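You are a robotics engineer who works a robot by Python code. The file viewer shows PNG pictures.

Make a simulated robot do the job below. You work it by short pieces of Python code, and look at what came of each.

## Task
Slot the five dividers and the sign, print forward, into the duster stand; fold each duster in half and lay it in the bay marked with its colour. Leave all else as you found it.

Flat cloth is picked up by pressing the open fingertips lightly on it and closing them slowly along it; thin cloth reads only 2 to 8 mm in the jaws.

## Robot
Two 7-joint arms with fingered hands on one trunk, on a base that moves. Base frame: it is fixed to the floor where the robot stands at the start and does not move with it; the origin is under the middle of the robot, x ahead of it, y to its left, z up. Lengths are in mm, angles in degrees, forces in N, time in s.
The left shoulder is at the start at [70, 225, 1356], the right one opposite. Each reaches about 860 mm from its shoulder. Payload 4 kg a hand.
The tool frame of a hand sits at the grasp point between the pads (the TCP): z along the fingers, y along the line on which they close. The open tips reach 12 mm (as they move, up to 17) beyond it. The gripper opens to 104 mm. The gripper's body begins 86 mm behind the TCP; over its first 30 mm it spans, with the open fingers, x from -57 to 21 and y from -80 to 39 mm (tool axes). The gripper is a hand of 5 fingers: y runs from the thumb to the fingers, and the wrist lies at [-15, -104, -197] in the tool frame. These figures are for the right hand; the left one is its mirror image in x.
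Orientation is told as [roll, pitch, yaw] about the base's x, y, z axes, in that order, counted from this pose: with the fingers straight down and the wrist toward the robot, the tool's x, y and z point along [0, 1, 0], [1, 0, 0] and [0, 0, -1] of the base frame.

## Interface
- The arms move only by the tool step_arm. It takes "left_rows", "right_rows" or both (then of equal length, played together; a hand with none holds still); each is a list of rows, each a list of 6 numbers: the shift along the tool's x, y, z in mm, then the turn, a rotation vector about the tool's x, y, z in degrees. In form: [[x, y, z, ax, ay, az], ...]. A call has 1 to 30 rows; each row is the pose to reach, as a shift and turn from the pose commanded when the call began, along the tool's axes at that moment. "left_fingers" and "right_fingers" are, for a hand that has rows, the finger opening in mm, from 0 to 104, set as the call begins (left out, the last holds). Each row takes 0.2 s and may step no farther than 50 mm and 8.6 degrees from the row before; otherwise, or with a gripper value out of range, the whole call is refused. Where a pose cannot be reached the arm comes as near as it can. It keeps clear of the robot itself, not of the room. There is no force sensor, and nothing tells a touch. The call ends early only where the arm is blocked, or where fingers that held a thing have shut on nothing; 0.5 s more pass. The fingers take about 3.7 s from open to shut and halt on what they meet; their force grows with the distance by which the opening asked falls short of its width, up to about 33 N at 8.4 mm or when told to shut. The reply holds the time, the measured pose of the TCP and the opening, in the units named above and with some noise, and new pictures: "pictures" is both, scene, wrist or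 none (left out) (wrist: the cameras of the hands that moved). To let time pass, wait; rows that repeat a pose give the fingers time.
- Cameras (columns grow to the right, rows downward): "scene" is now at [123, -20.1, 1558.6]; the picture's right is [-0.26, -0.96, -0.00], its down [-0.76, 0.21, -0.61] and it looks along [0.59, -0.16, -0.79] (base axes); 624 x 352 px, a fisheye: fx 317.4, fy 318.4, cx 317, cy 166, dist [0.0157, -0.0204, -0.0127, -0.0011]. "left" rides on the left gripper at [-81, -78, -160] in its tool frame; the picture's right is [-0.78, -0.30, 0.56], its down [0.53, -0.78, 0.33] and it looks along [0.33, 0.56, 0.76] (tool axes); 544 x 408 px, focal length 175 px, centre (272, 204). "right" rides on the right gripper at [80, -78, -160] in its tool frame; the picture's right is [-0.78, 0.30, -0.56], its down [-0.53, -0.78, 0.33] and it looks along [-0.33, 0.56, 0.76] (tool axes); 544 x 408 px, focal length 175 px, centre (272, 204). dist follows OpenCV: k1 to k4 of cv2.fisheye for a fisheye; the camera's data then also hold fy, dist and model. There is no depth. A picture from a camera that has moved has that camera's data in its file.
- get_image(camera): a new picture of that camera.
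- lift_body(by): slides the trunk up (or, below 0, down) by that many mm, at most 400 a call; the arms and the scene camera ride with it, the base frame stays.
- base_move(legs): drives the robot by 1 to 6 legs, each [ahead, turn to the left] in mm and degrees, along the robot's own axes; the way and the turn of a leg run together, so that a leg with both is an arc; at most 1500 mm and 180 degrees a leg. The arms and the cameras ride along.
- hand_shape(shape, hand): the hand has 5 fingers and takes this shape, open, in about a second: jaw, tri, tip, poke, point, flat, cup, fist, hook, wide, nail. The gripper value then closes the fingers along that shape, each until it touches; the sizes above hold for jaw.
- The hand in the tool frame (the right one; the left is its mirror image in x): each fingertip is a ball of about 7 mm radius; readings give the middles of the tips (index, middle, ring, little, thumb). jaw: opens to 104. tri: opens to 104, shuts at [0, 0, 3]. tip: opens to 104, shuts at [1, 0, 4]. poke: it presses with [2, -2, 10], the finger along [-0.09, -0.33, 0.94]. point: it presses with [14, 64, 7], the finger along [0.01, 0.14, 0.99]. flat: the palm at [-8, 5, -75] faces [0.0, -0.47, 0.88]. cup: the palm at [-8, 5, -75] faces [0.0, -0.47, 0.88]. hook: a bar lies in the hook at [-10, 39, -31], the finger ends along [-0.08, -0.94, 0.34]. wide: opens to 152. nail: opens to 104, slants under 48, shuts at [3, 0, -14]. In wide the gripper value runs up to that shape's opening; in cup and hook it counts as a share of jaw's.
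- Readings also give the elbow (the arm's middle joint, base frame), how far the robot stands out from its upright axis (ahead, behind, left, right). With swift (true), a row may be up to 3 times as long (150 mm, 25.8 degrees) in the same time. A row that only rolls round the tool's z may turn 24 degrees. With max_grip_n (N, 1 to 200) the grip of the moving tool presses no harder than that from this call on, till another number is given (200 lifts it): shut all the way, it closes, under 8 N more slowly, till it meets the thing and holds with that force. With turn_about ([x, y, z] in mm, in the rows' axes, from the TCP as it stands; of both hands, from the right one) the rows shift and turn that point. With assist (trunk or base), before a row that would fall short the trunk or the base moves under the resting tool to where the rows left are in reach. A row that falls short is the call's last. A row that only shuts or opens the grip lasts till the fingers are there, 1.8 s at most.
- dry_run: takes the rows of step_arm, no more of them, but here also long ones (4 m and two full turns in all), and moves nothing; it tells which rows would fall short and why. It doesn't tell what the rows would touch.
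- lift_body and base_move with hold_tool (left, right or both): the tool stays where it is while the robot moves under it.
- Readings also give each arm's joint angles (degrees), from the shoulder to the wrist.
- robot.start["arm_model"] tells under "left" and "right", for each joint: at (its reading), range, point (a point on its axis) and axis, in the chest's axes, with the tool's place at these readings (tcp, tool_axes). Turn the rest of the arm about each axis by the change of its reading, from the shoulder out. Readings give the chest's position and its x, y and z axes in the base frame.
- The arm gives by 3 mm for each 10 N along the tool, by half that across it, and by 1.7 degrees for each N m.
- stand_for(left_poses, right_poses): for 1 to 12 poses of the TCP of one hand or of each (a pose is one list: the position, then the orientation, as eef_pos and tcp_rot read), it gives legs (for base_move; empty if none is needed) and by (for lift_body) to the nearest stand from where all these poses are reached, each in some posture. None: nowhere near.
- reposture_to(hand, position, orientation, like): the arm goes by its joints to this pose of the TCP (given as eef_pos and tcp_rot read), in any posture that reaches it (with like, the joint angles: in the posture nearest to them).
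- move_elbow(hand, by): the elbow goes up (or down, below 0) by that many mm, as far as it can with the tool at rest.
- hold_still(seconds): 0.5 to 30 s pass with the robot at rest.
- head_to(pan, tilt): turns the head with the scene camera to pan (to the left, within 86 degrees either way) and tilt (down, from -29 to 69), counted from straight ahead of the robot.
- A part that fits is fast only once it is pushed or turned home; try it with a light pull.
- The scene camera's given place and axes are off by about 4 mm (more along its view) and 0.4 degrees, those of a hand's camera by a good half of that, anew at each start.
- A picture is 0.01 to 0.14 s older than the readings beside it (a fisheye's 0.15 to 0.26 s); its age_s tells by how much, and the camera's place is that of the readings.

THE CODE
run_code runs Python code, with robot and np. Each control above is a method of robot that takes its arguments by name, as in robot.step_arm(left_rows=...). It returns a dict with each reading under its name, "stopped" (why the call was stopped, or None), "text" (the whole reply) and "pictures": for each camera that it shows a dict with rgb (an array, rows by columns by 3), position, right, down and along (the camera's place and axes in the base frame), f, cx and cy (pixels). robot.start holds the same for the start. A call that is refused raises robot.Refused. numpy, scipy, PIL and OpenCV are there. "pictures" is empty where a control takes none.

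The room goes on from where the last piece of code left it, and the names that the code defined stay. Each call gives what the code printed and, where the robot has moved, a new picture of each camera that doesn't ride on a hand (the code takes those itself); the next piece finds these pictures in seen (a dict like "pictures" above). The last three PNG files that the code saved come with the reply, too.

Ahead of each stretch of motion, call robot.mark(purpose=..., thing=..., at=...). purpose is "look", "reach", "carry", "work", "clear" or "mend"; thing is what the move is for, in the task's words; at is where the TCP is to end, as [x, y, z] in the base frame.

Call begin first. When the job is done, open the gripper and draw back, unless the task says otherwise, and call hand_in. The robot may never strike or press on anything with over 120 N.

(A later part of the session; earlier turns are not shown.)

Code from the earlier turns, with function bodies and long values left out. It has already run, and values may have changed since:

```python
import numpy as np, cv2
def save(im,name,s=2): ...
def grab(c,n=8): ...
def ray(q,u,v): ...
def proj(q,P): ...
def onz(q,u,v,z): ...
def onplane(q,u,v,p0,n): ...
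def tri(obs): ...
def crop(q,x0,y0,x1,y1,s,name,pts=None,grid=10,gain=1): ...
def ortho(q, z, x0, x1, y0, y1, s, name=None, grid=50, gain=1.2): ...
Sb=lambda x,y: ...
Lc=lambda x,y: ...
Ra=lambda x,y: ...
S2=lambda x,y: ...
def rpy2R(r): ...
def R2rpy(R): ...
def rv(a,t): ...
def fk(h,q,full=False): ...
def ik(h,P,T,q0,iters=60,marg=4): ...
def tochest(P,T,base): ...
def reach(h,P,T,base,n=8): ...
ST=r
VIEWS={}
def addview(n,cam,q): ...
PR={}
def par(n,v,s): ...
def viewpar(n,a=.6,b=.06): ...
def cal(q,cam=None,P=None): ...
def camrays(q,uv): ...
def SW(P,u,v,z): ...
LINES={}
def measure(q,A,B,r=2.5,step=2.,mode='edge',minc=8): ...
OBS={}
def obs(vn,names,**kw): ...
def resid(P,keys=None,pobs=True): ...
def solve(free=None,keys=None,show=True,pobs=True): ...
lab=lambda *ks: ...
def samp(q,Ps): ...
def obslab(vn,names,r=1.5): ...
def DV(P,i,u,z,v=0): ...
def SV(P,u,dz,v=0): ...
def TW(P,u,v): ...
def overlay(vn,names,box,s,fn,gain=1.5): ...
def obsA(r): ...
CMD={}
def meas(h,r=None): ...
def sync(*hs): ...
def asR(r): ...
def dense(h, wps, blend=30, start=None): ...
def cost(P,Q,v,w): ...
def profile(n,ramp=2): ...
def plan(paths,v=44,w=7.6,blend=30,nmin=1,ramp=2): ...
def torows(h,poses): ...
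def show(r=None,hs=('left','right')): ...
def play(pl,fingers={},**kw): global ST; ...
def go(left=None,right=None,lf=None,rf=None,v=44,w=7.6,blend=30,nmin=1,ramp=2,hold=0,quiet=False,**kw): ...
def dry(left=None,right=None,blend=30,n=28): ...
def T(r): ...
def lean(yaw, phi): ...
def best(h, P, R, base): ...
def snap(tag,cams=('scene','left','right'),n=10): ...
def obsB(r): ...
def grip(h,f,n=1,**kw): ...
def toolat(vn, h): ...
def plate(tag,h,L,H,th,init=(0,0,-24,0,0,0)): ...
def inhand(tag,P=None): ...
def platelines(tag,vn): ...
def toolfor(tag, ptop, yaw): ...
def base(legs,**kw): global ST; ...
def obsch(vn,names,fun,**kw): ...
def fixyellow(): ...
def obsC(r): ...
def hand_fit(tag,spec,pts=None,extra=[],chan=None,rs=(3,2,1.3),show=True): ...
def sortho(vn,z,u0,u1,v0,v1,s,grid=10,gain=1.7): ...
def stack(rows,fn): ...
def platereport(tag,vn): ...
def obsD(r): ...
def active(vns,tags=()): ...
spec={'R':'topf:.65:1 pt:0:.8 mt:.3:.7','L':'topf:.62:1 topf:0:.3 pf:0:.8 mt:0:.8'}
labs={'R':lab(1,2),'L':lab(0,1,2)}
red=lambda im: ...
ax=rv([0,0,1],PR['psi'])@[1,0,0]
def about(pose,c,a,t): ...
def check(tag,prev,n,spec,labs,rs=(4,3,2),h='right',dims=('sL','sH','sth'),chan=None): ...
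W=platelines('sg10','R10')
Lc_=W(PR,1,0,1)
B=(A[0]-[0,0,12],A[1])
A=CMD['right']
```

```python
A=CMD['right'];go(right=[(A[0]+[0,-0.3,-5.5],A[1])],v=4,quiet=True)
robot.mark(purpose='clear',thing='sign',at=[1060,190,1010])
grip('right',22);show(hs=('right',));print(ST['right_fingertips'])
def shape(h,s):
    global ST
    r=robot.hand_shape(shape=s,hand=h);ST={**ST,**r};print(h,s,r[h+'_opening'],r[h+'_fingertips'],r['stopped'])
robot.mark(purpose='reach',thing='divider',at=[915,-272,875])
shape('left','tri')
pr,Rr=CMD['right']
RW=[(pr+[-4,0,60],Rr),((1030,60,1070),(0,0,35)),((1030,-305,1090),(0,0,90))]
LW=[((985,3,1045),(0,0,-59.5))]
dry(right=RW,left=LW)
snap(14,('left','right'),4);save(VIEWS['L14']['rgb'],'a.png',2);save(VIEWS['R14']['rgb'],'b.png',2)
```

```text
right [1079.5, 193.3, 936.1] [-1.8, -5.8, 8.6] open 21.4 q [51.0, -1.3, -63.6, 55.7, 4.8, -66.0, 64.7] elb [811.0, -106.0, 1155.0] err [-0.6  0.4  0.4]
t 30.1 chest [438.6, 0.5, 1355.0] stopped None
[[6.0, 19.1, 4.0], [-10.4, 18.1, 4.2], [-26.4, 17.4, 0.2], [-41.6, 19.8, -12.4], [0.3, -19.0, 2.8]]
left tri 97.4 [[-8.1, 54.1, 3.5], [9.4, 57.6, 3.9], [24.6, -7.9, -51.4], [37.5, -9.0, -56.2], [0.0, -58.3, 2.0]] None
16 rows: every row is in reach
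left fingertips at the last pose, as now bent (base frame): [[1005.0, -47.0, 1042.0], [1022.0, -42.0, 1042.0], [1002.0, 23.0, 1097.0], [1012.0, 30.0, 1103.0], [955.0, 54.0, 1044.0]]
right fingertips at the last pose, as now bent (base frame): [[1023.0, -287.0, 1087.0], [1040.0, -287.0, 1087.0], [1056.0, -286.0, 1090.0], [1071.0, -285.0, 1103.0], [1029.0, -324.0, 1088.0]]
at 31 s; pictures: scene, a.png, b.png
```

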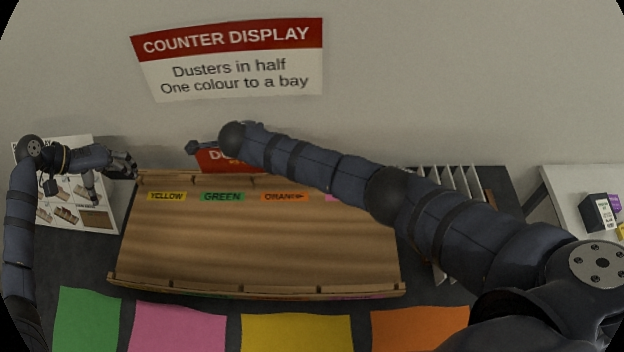

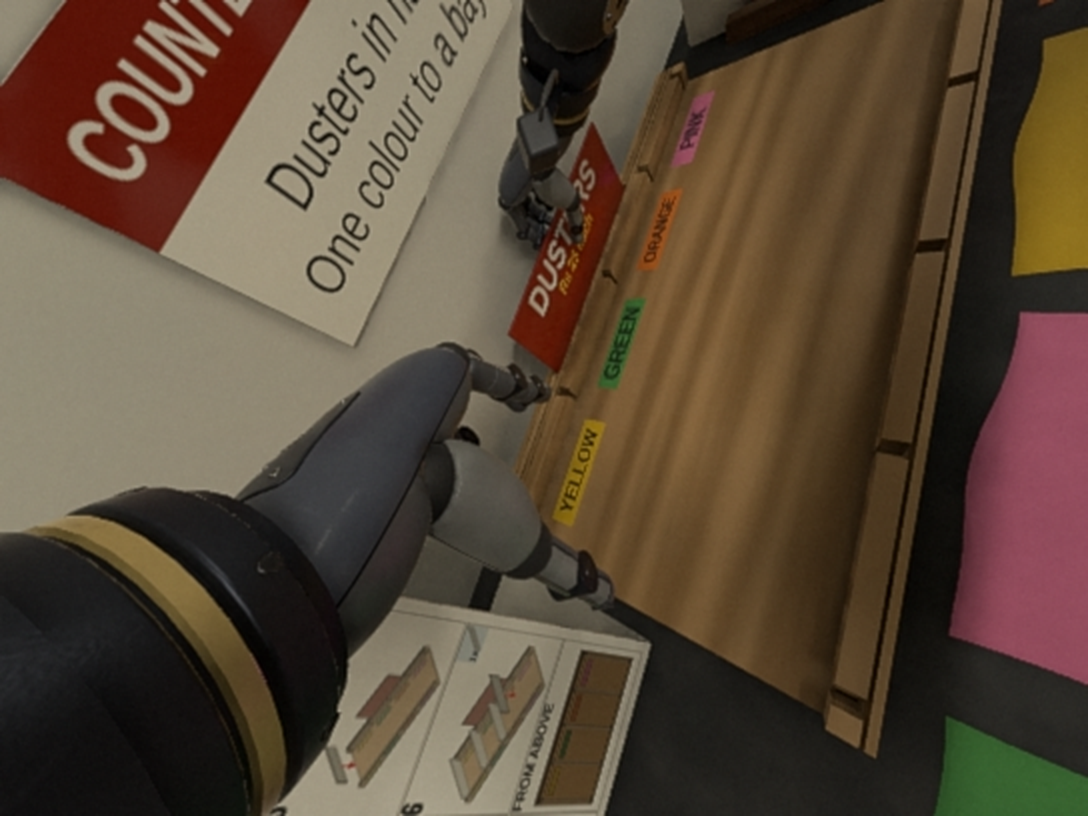

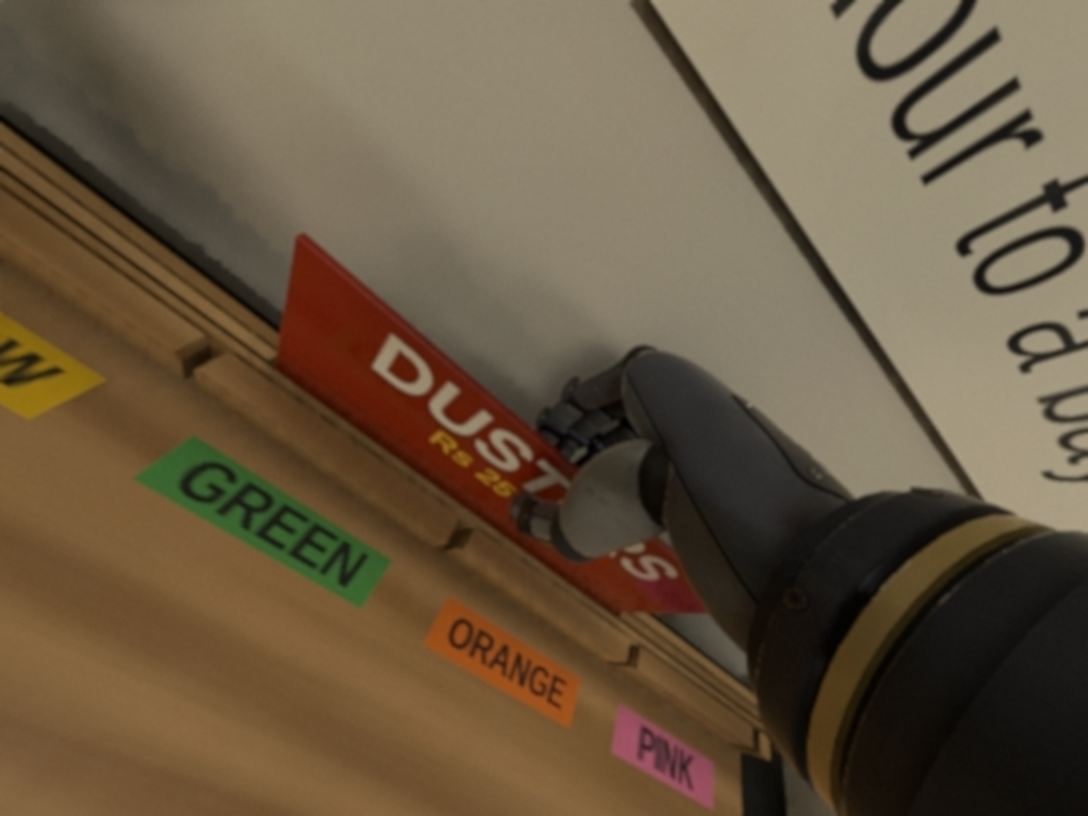

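```python
RW[0]=(pr+[-3,0,75],Rr)
go(right=RW,left=LW,lf=22,blend=25)
base([[0,-30]])
```

```text
left [984.5, 2.6, 1045.9] [0.1, 0.2, -59.2] open 23.8 q [50.9, -1.4, -52.4, 76.7, 51.6, -74.1, -18.9] elb [708.0, 282.0, 1157.0] err [-0.5 -0.4  0.9]
right [1029.4, -305.5, 1090.5] [-0.1, 0.0, 90.0] open 22.0 q [41.7, 68.9, -35.0, 76.4, 108.5, -85.2, -76.1] elb [739.0, -466.0, 1270.0] err [-0.6 -0.5  0.5]
t 36.9 chest [438.6, 0.1, 1355.5] stopped None
base [440.6, 2.0, -14.2] None
left [915.9, -265.6, 1045.1] [0.0, 0.1, -89.3] open 23.8 q [50.8, -1.2, -52.3, 76.5, 52.0, -74.0, -19.6] elb [812.0, 113.0, 1157.0] err [0. 0. 0.]
right [803.1, -555.3, 1090.9] [0.0, 0.2, 60.4] open 22.0 q [41.7, 68.9, -35.0, 76.7, 108.4, -85.1, -75.8] elb [470.0, -554.0, 1270.0] err [0. 0. 0.]
t 38.9 chest [439.5, 0.7, 1355.5] stopped None
at 39 s; pictures: scene
```

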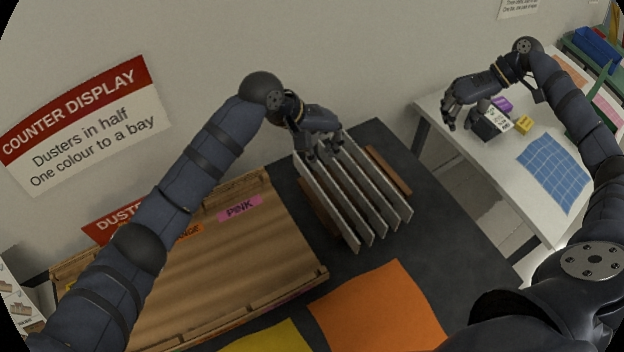

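```python
def lift(by,**kw):
    global ST
    r=robot.lift_body(by=by,**kw);ST={**ST,**r};sync();print(r['stopped']);show()
def head(p,t):
    global ST
    r=robot.head_to(pan=p,tilt=t);ST={**ST,**r};print(r['head pan, tilt'],r['stopped'])
lift(-110)
robot.mark(purpose='look',thing='duster stand',at=list(CMD['left'][0]))
head(28,55)
snap(15)
overlay('L15','d0tl d0tr d1tl d1tr d2tl d2tr d3tl d3tr d4tl d4tr sideR '+lab(0),(0,0,544,408),2.6,'a.png')
overlay('R15','d0tl d1tl d2tl d3tl d4tl sideR '+lab(0),(60,0,400,300),4,'b.png')
overlay('S15','d0tl d1tl d2tl d3tl d4tl sideR sideL '+lab(0,1,2,3),(0,0,624,352),2.8,'c.png')
print(ST['left_fingertips'])
```

```text
None
left [915.8, -265.7, 936.2] [0.1, 0.1, -89.2] open 23.8 q [50.8, -1.3, -52.2, 76.4, 52.0, -74.1, -19.7] elb [811.0, 113.0, 1048.0] err [0. 0. 0.]
right [802.8, -555.9, 981.7] [-0.1, 0.1, 60.4] open 22.0 q [41.6, 68.7, -34.7, 76.6, 108.2, -85.2, -75.8] elb [471.0, -554.0, 1160.0] err [0. 0. 0.]
t 40.8 chest [438.3, 0.0, 1246.3] stopped None
[27.9, 55.0] None
[[-7.8, 18.1, 4.5], [8.4, 18.1, 3.5], [25.4, -6.9, -54.5], [36.8, -8.1, -61.9], [-0.1, -18.9, 3.0]]
at 42 s; pictures: scene, a.png, b.png, c.png
```

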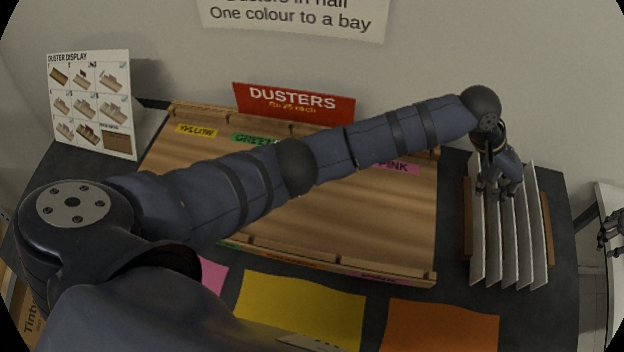

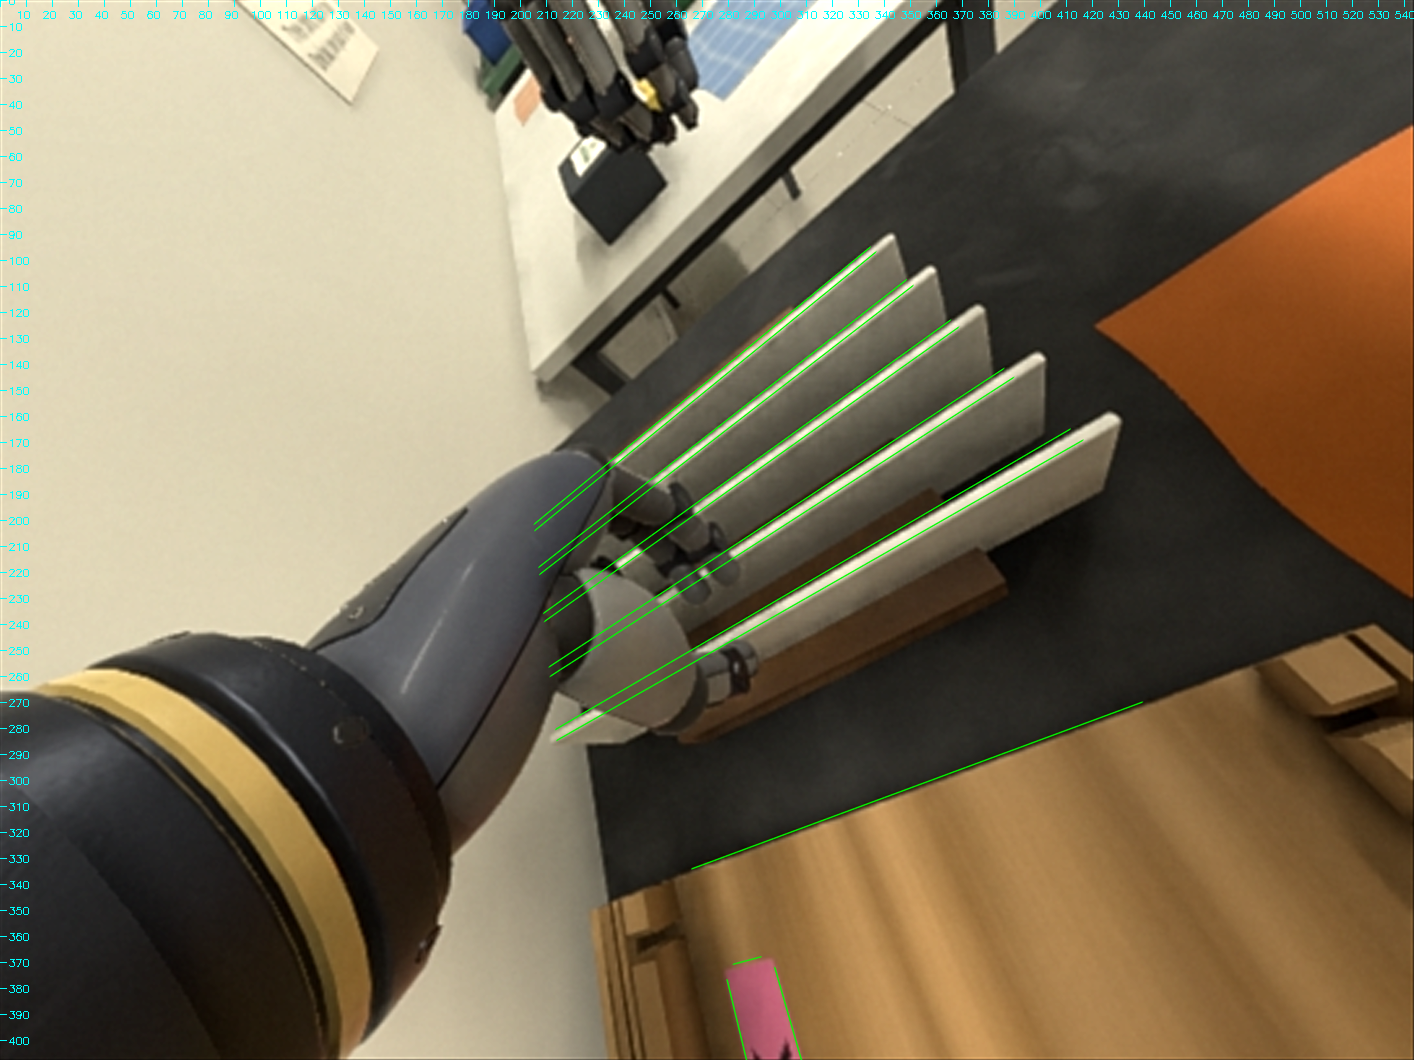

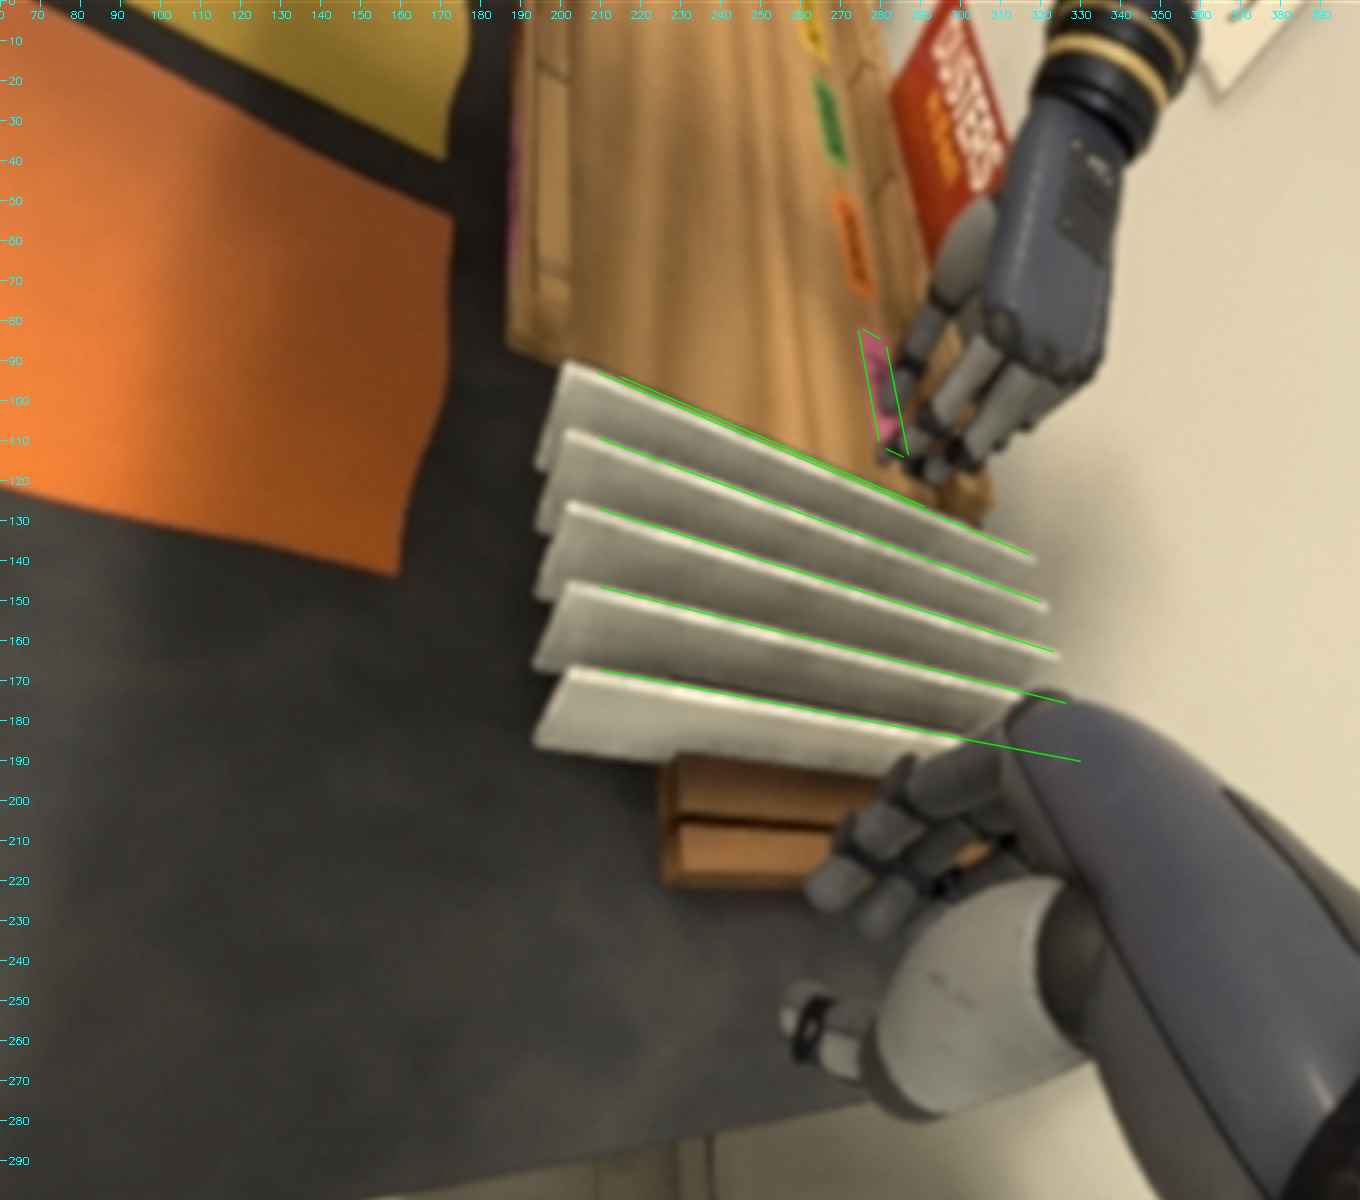

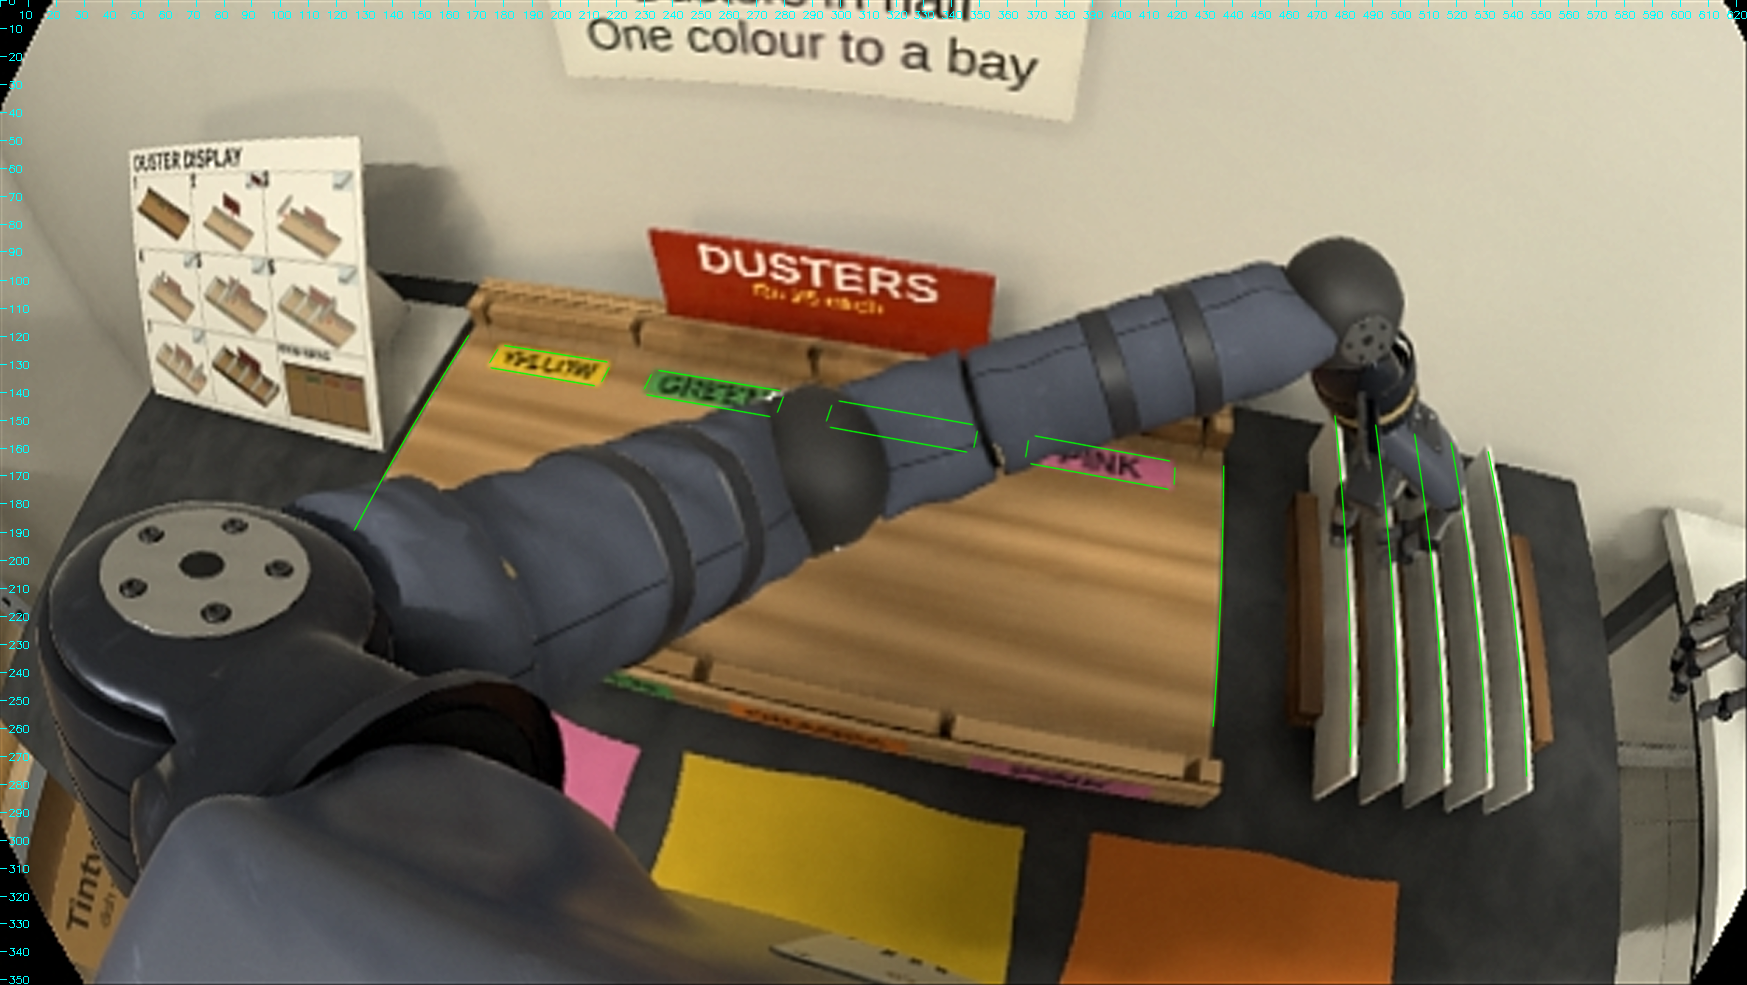

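```python
# drop the held-sign views' plate lines from the big fit to keep it quick
for k in list(OBS):
    if k[1].startswith(k[0]) or k[0] in('R7','L7','R8','L8','R9','L9','R10','L10','R11','L11','R12','L12','R13','L13'): OBS.pop(k)
for n in list(PR):
    if n.startswith('sg') or n.split('_')[0] in('R3','R4','S4','R7','L7','R8','L8','R9','L9','R10','L10','R11','L11','R12','L12','R13','L13','L14','R14'): PR.pop(n)
for i in range(5):
    for s,v in(('l',1),('r',-1)):
        LINES[f'd{i}n{s}']=lambda P,i=i,v=v:(DV(P,i,-P['dL'],P['dzt']-6,v*P['dth']),DV(P,i,-P['dL'],P['dzb']+9,v*P['dth']))
        LINES[f'd{i}f{s}']=lambda P,i=i,v=v:(DV(P,i,P['dL'],P['dzt']-6,v*P['dth']),DV(P,i,P['dL'],P['dzb']+9,v*P['dth']))
        LINES[f'd{i}b{s}']=lambda P,i=i,v=v:(DV(P,i,-150,P['dzb'],v*P['dth']),DV(P,i,-110,P['dzb'],v*P['dth']))
    LINES[f'd{i}ne']=lambda P,i=i:(DV(P,i,-P['dL'],P['dzt'],-1.5),DV(P,i,-P['dL'],P['dzt'],1.5))
    PR[f'd{i}x']=912.5
def obsE(r):
    obs('L15','d0nl d0bl d0fl:.3:1 d1nl d2nl:0:.6 d3nl:0:.5 d4nl:0:.4 d0tr:0:.4 d1tr:0:.4 d2tr:0:.4 d3tr:0:.4 sideR',r=r);obslab('L15','lab0r lab0n:0:.25 lab0f:0:.25',r)
    obs('R15','d0nl d1nl:0:.8 d2nl:0:.8 d3nl:0:.8 d4nl d4br d0tl:0:.6',r=r)
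    obs('S15','d0nr d1nr d2nr d3nr d4nr d0bl sideR:0:.8 sideL:.5:1 lab3l lab3r',r=r);obslab('S15','lab2l lab0r lab0n:0:.7',r);obs('S15','d0t:0:.4 d1t:0:.4 d2t:0:.4 d3t:0:.4 d4t:0:.9',r=r,mode='bright')
    obs('R2','d4fl d2fr d1fr:.2:1 d2nr',r=r);obs('L0','d0fl d0nr d1nr d2nr d3nr d0bl',r=r)
obsE(3);solve(show=False);obsE(1.5);solve();
overlay('L15','d0tl d0tr d1tl d1tr d0nl d0bl d0fl d1nl d2nl',(190,80,450,300),6,'a.png')
overlay('R2','d1tr d2tr d4tl d4fl d2fr d1fr d2nr d4nl',(0,150,360,408),4.5,'b.png')
```

```text
bad: [(('L0', 'lab1n'), 0.87, 0.44), (('L0', 'lab1f'), -0.83, 0.23), (('R0', 'sideR'), 0.52, 0.19), (('S1', 'lab1n'), -0.42, 0.36), (('S1', 'lab1f'), 0.08, 0.5), (('R1', 'lab0f'), 0.47, 0.07), (('R1', 'lab1f'), -0.39, 0.34), (('S2', 'lab1n'), -0.21, 0.58), (('R2', 'd4t'), 0.6, 0.52), (('R2', 'd3t'), -0.05, 1.5), (('L5', 'lab1n'), -0.36, 0.31), (('L5', 'lab1r'), 0.39, 0.51), (('L5', 'lab2n'), 0.47, 0.13), (('L6', 'lab2n'), 0.5, 0.18), (('S6', 'lab1n'), -0.34, 0.71)]
{'scene_t0': (3.17, 0.95), 'scene_r0': (-0.25, 0.08), 'scene_t1': (1.62, 1.41), 'scene_r1': (-0.23, 0.06), 'scene_t2': (-0.89, 1.29), 'scene_r2': (0.38, 0.05), 'left_t0': (-1.82, 0.98), 'left_r0': (-0.05, 0.05), 'left_t1': (0.18, 0.77), 'left_r1': (0.21, 0.07), 'left_t2': (1.41, 1.2), 'left_r2': (0.14, 0.05), 'right_t0': (0.53, 0.98), 'right_r0': (-0.15, 0.06), 'right_t1': (-0.87, 0.73), 'right_r1': (-0.0, 0.07), 'right_t2': (-0.19, 1.17), 'right_r2': (0.04, 0.05), 'X0': (903.84, 1.18), 'Y0': (188.68, 0.48), 'psi': (0.47, 0.05), 'pitch': (175.34, 0.14), 'lw': (65.16, 0.07), 'ul0': (94.36, 1.12), 'ul1': (124.37, 1.12), 'zf': (832.41, 1.53), 'W': (372.87, 0.3), 'ub': (191.61, 1.34), 'zt': (852.72, 1.83), 'uf': (-171.0, 0.01), 'zb': (822.1, 1.92), 'flw': (63.0, 4.0), 'fl0': (828.0, 8.0), 'fl1': (858.0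, 8.0), 'flv': (-0.0, 3.0), 'tx0': (-487.0, 20.0), 'tx1': (211.0, 20.0), 'tpsi': (0.6, 2.0), 'd0x': (911.37, 0.48), 'd0y': (-271.86, 0.43), 'd0a': (0.54, 0.07), 'd1x': (911.75, 0.47), 'd1y': (-311.8, 0.43), 'd1a': (0.53, 0.08), 'd2x': (912.02, 0.48), 'd2y': (-351.62, 0.43), 'd2a': (0.49, 0.07), 'd3x': (912.24, 0.49), 'd3y': (-391.4, 0.44), 'd3a': (0.71, 0.08), 'd4x': (912.57, 0.5), 'd4y': (-431.9, 0.44), 'd4a': (0.46, 0.09), 'dzt': (895.06, 1.53), 'dL': (159.12, 0.39), 'dzb': (831.23, 1.6), 'sx': (912.27, 0.92), 'sy': (-472.35, 0.71), 'sa': (0.55, 0.13), 'sl': (-0.69, 0.51), 'sL': (149.76, 0.46), 'szt': (959.88, 1.81), 'dth': (3.13, 0.08), 'sH': (130.0, 3.0), 'sth': (2.0, 0.4)}
at 42 s; pictures: a.png, b.png
```

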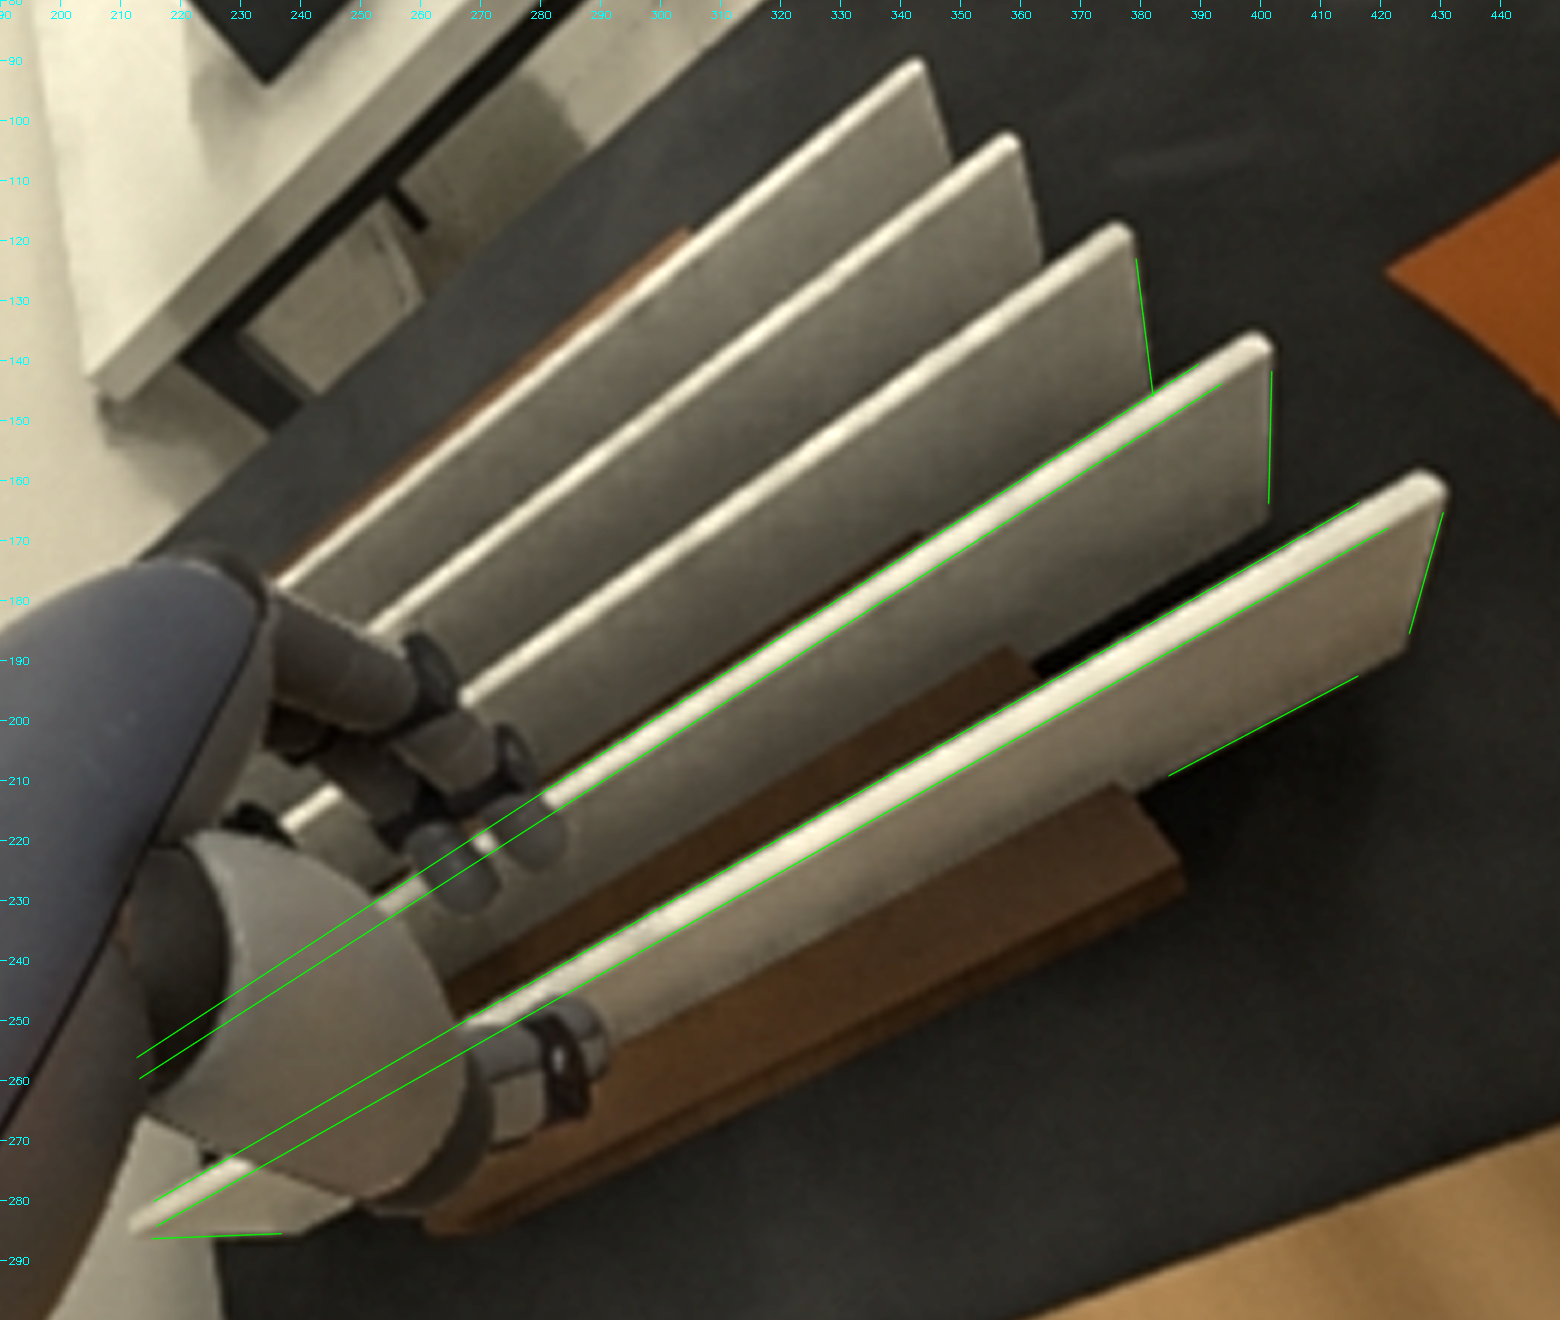

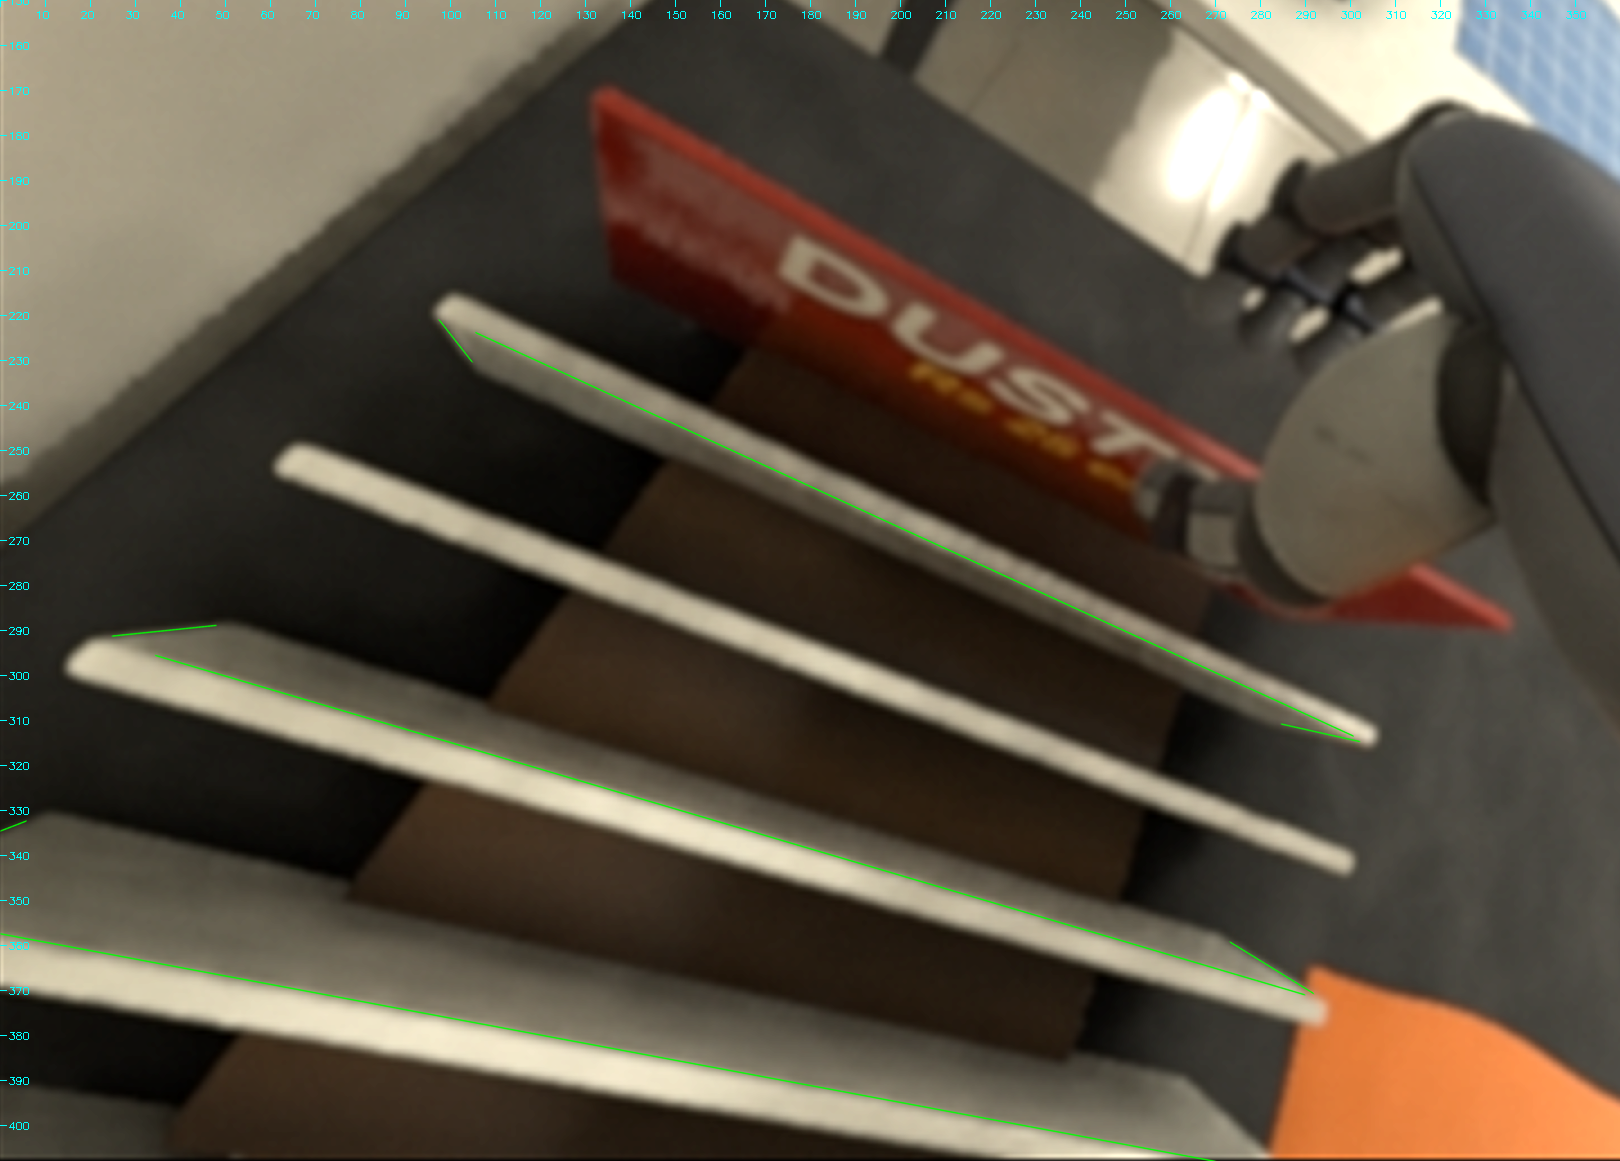

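```python
q=cal(VIEWS['L15']);p,R=toolat('L15','left')
for nm,(x,y) in dict(tip=(530,828),dip=(512,765),dipout=(518,727),pip=(432,675),pipout=(425,635),knuckle=(235,580),thumbtip=(580,1030),thumbip=(560,1070)).items():
    X=onplane(q,190+x/6,80+y/6,p+R@[-8 if 'thumb' not in nm else 0,0,0],R[:,0]);print(nm,(R.T@(X-p)).round(1))
crop(VIEWS['S15'],465,150,535,215,12,'a.png',gain=1.8)
```

```text
tip [-8.  21.1  4. ]
dip [-8.  37.9  7.2]
dipout [-8.  53.1 18.4]
pip [ -8.   52.  -13.8]
pipout [ -8.   64.9 -10.5]
knuckle [ -8.   43.8 -68. ]
thumbtip [ -0.  -16.3  10.4]
thumbip [ -0.  -25.2  -2.7]
at 42 s; pictures: a.png
```

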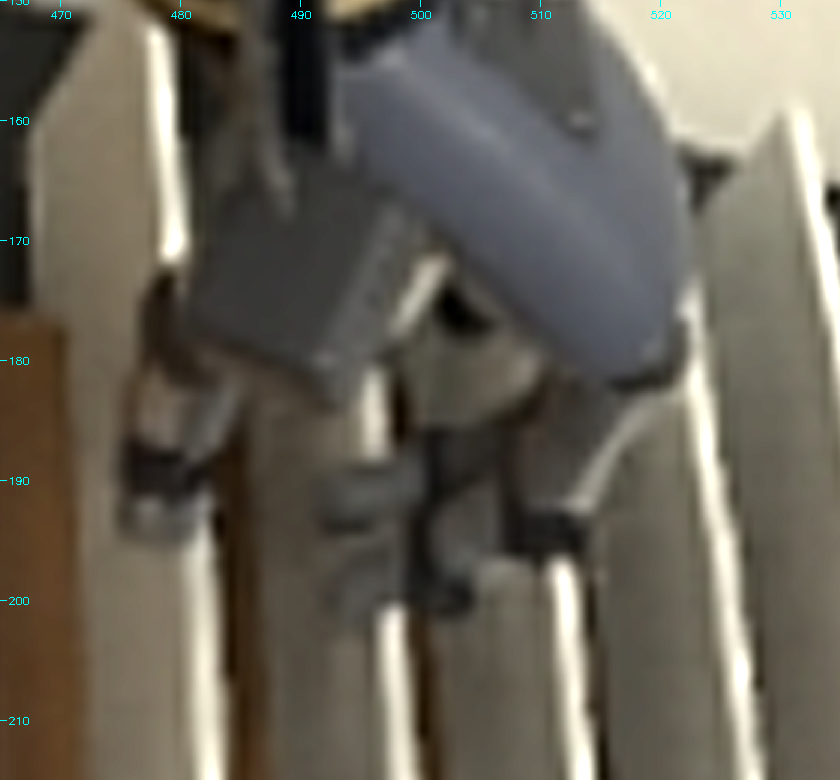

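```python
crop(VIEWS['R15'],270,60,345,130,12,'a.png',gain=1.6)
crop(VIEWS['L15'],220,160,305,285,9,'b.png',gain=1.8)
crop(VIEWS['L15'],185,0,285,70,10,'c.png',gain=1.8)
p,R=toolat('L15','left')
for v in('R15','S15','L15'): print(v,[proj(cal(VIEWS[v]),p+R@t).round(1).tolist() for t in np.array(ST['left_fingertips'])[[0,1,4]]])
```

```text
R15 [[281.4, 113.4], [287.5, 115.8], [282.0, 101.2]]
S15 [[494.5, 198.8], [494.1, 191.8], [478.9, 192.4]]
L15 [[279.3, 220.4], [268.0, 227.1], [284.1, 253.0]]
at 42 s; pictures: a.png, b.png, c.png
```

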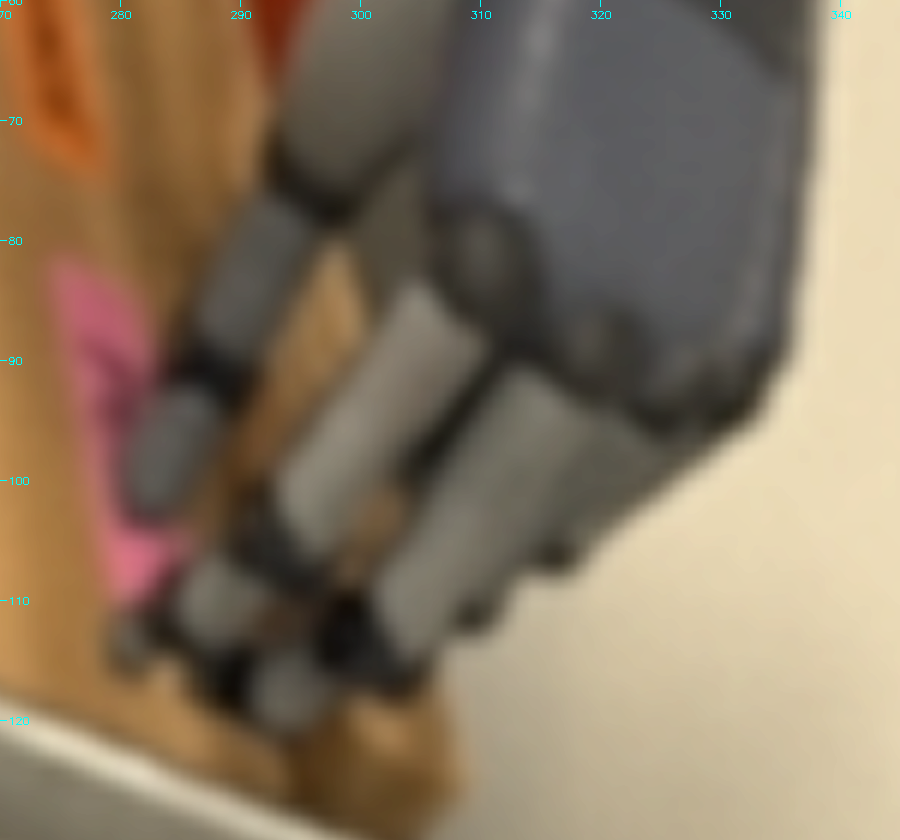

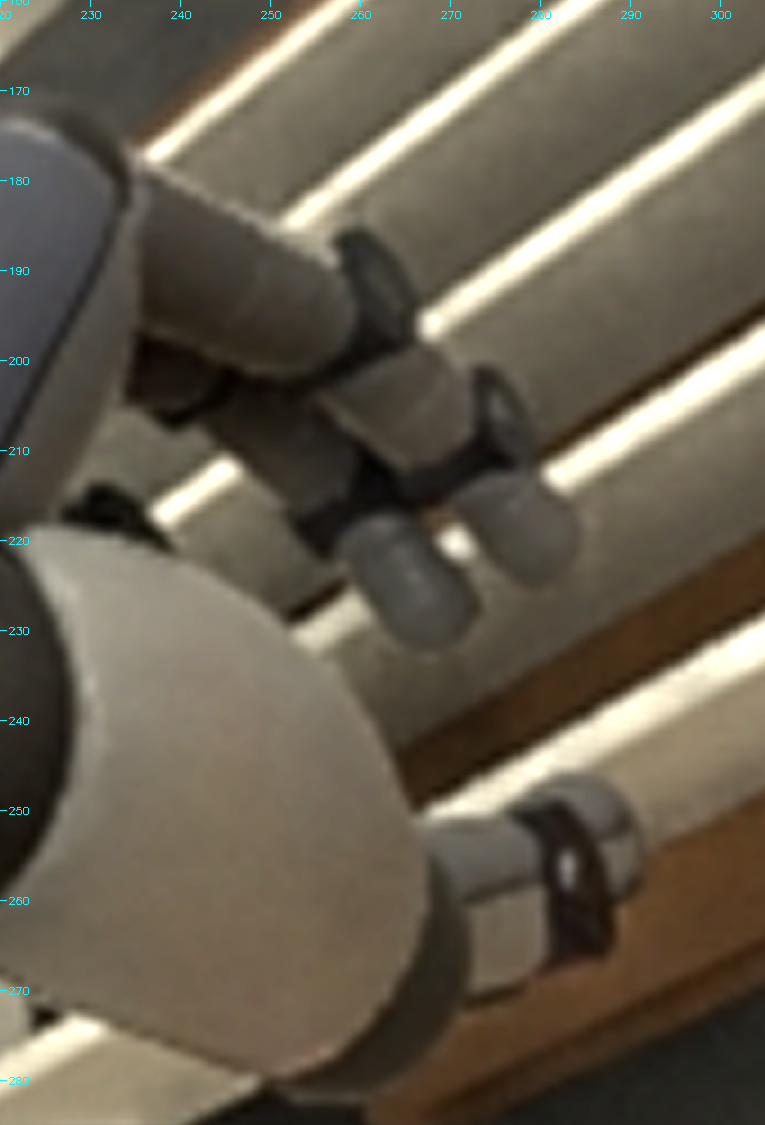

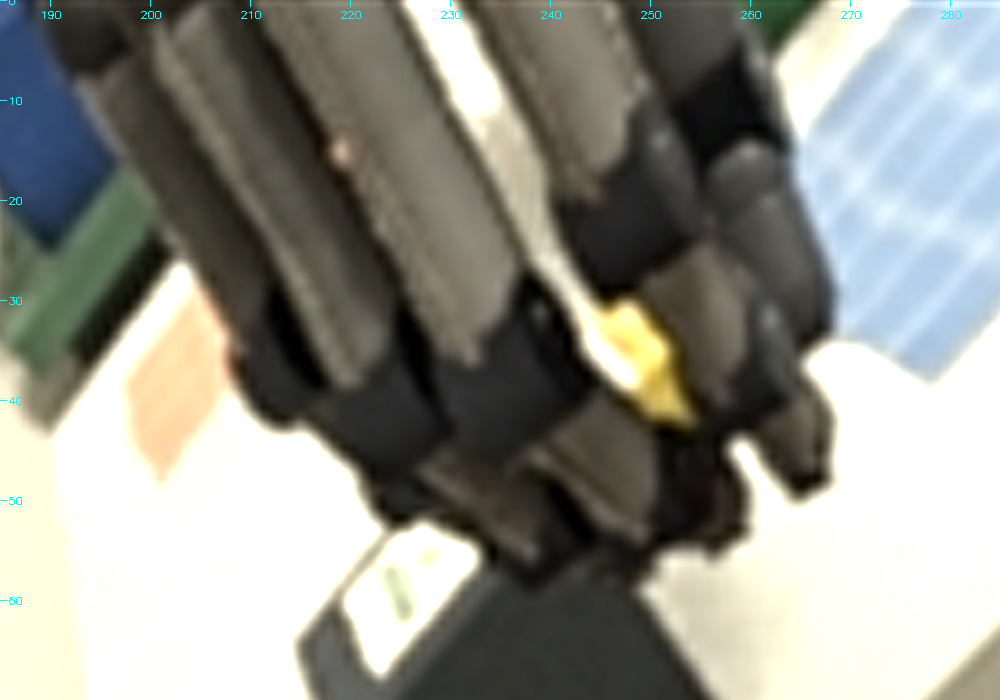

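```python
cL,cR,cS=[cal(VIEWS[v]) for v in('L15','R15','S15')]
def tt(o):
    X,e=tri(o);return (R.T@(X-p)).round(1),e
print('idx DIP',tt([(cL,271.5,210.5),(cR,284,112.5),(cS,501.5,198.7)]))
print('idx PIP',tt([(cL,256.5,196),(cR,293.5,106),(cS,510.5,194)]))
print('mid DIP',tt([(cL,258.5,216),(cR,289,117.5)]))
print('mid PIP',tt([(cL,240,202),(cR,300.5,114)]))
print('thumb IP',tt([(cL,280.5,258),(cR,287,90.5),(cS,478.5,189)]))
print('thumb MP',tt([(cL,261,264),(cR,296.5,76.5)]))
```

```text
idx DIP (array([-10.6,  28. ,  -6.9]), [[1.6, -1.3], [0.4, 0.2], [-0.4, -0.7]])
idx PIP (array([-11.6,  36.4, -32.8]), [[1.2, -1.3], [-0.7, 0.2], [-0.1, -1.5]])
mid DIP (array([ 7.4, 31. , -4.9]), [[2.9, -0.2], [1.6, 0.0]])
mid PIP (array([ 11.3,  43.4, -31.1]), [[1.7, -0.0], [0.9, -0.1]])
thumb IP (array([ -3.2, -27.8, -16.2]), [[-0.9, 0.1], [-1.3, 0.0], [0.4, -1.0]])
thumb MP (array([  0. , -34.3, -46.8]), [[-2.4, 0.2], [-0.9, -0.0]])
at 42 s; pictures: none, as the robot has not moved
```

```python
robot.mark(purpose='reach',thing='divider',at=[911.4,-270.6,883])
def pickpose(i,h):
    c=DV(PR,i,0,883);return c+[0,1.3 if h=='left' else 0,0],rpy2R((0,0,PR[f'd{i}a']+(-90 if h=='left' else 90)))
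p,R=pickpose(0,'left')
go(left=[(p+[0,0,22],R),(p,R)],lf=16,v=14,blend=6);print(ST['left_fingertips'])
grip('left',0);show(hs=('left',));print(ST['left_fingertips'])
snap(16,('left',),5)
overlay('L16','d0tl d0tr d1tl d1tr d0nl d0bl d0fl d1nl d2nl',(150,60,480,320),4.5,'a.png')
```

```text
left [911.4, -270.8, 882.2] [0.1, 0.1, -89.2] open 15.7 q [49.0, -0.7, -57.6, 71.8, 52.9, -65.9, -21.4] elb [805.0, 117.0, 1038.0] err [ 0.  -0.2 -0.8]
t 43.7 chest [438.5, -0.2, 1246.1] stopped None
[[-8.4, 14.9, 3.9], [8.8, 15.5, 3.8], [25.4, -6.9, -54.5], [36.8, -8.1, -61.9], [0.2, -16.5, 2.2]]
left [911.1, -271.1, 882.1] [0.0, 0.0, -89.2] open 0.0 q [48.9, -0.7, -57.6, 71.8, 52.9, -65.8, -21.3] elb [805.0, 117.0, 1037.0] err [-0.3 -0.5 -0.9]
t 45.2 chest [438.6, -0.3, 1246.1] stopped None
[[-8.8, 7.1, 4.2], [9.2, 7.2, 3.0], [24.7, -6.6, -60.7], [36.3, -8.4, -66.0], [0.3, -8.0, 3.5]]
at 45 s; pictures: scene, a.png
```

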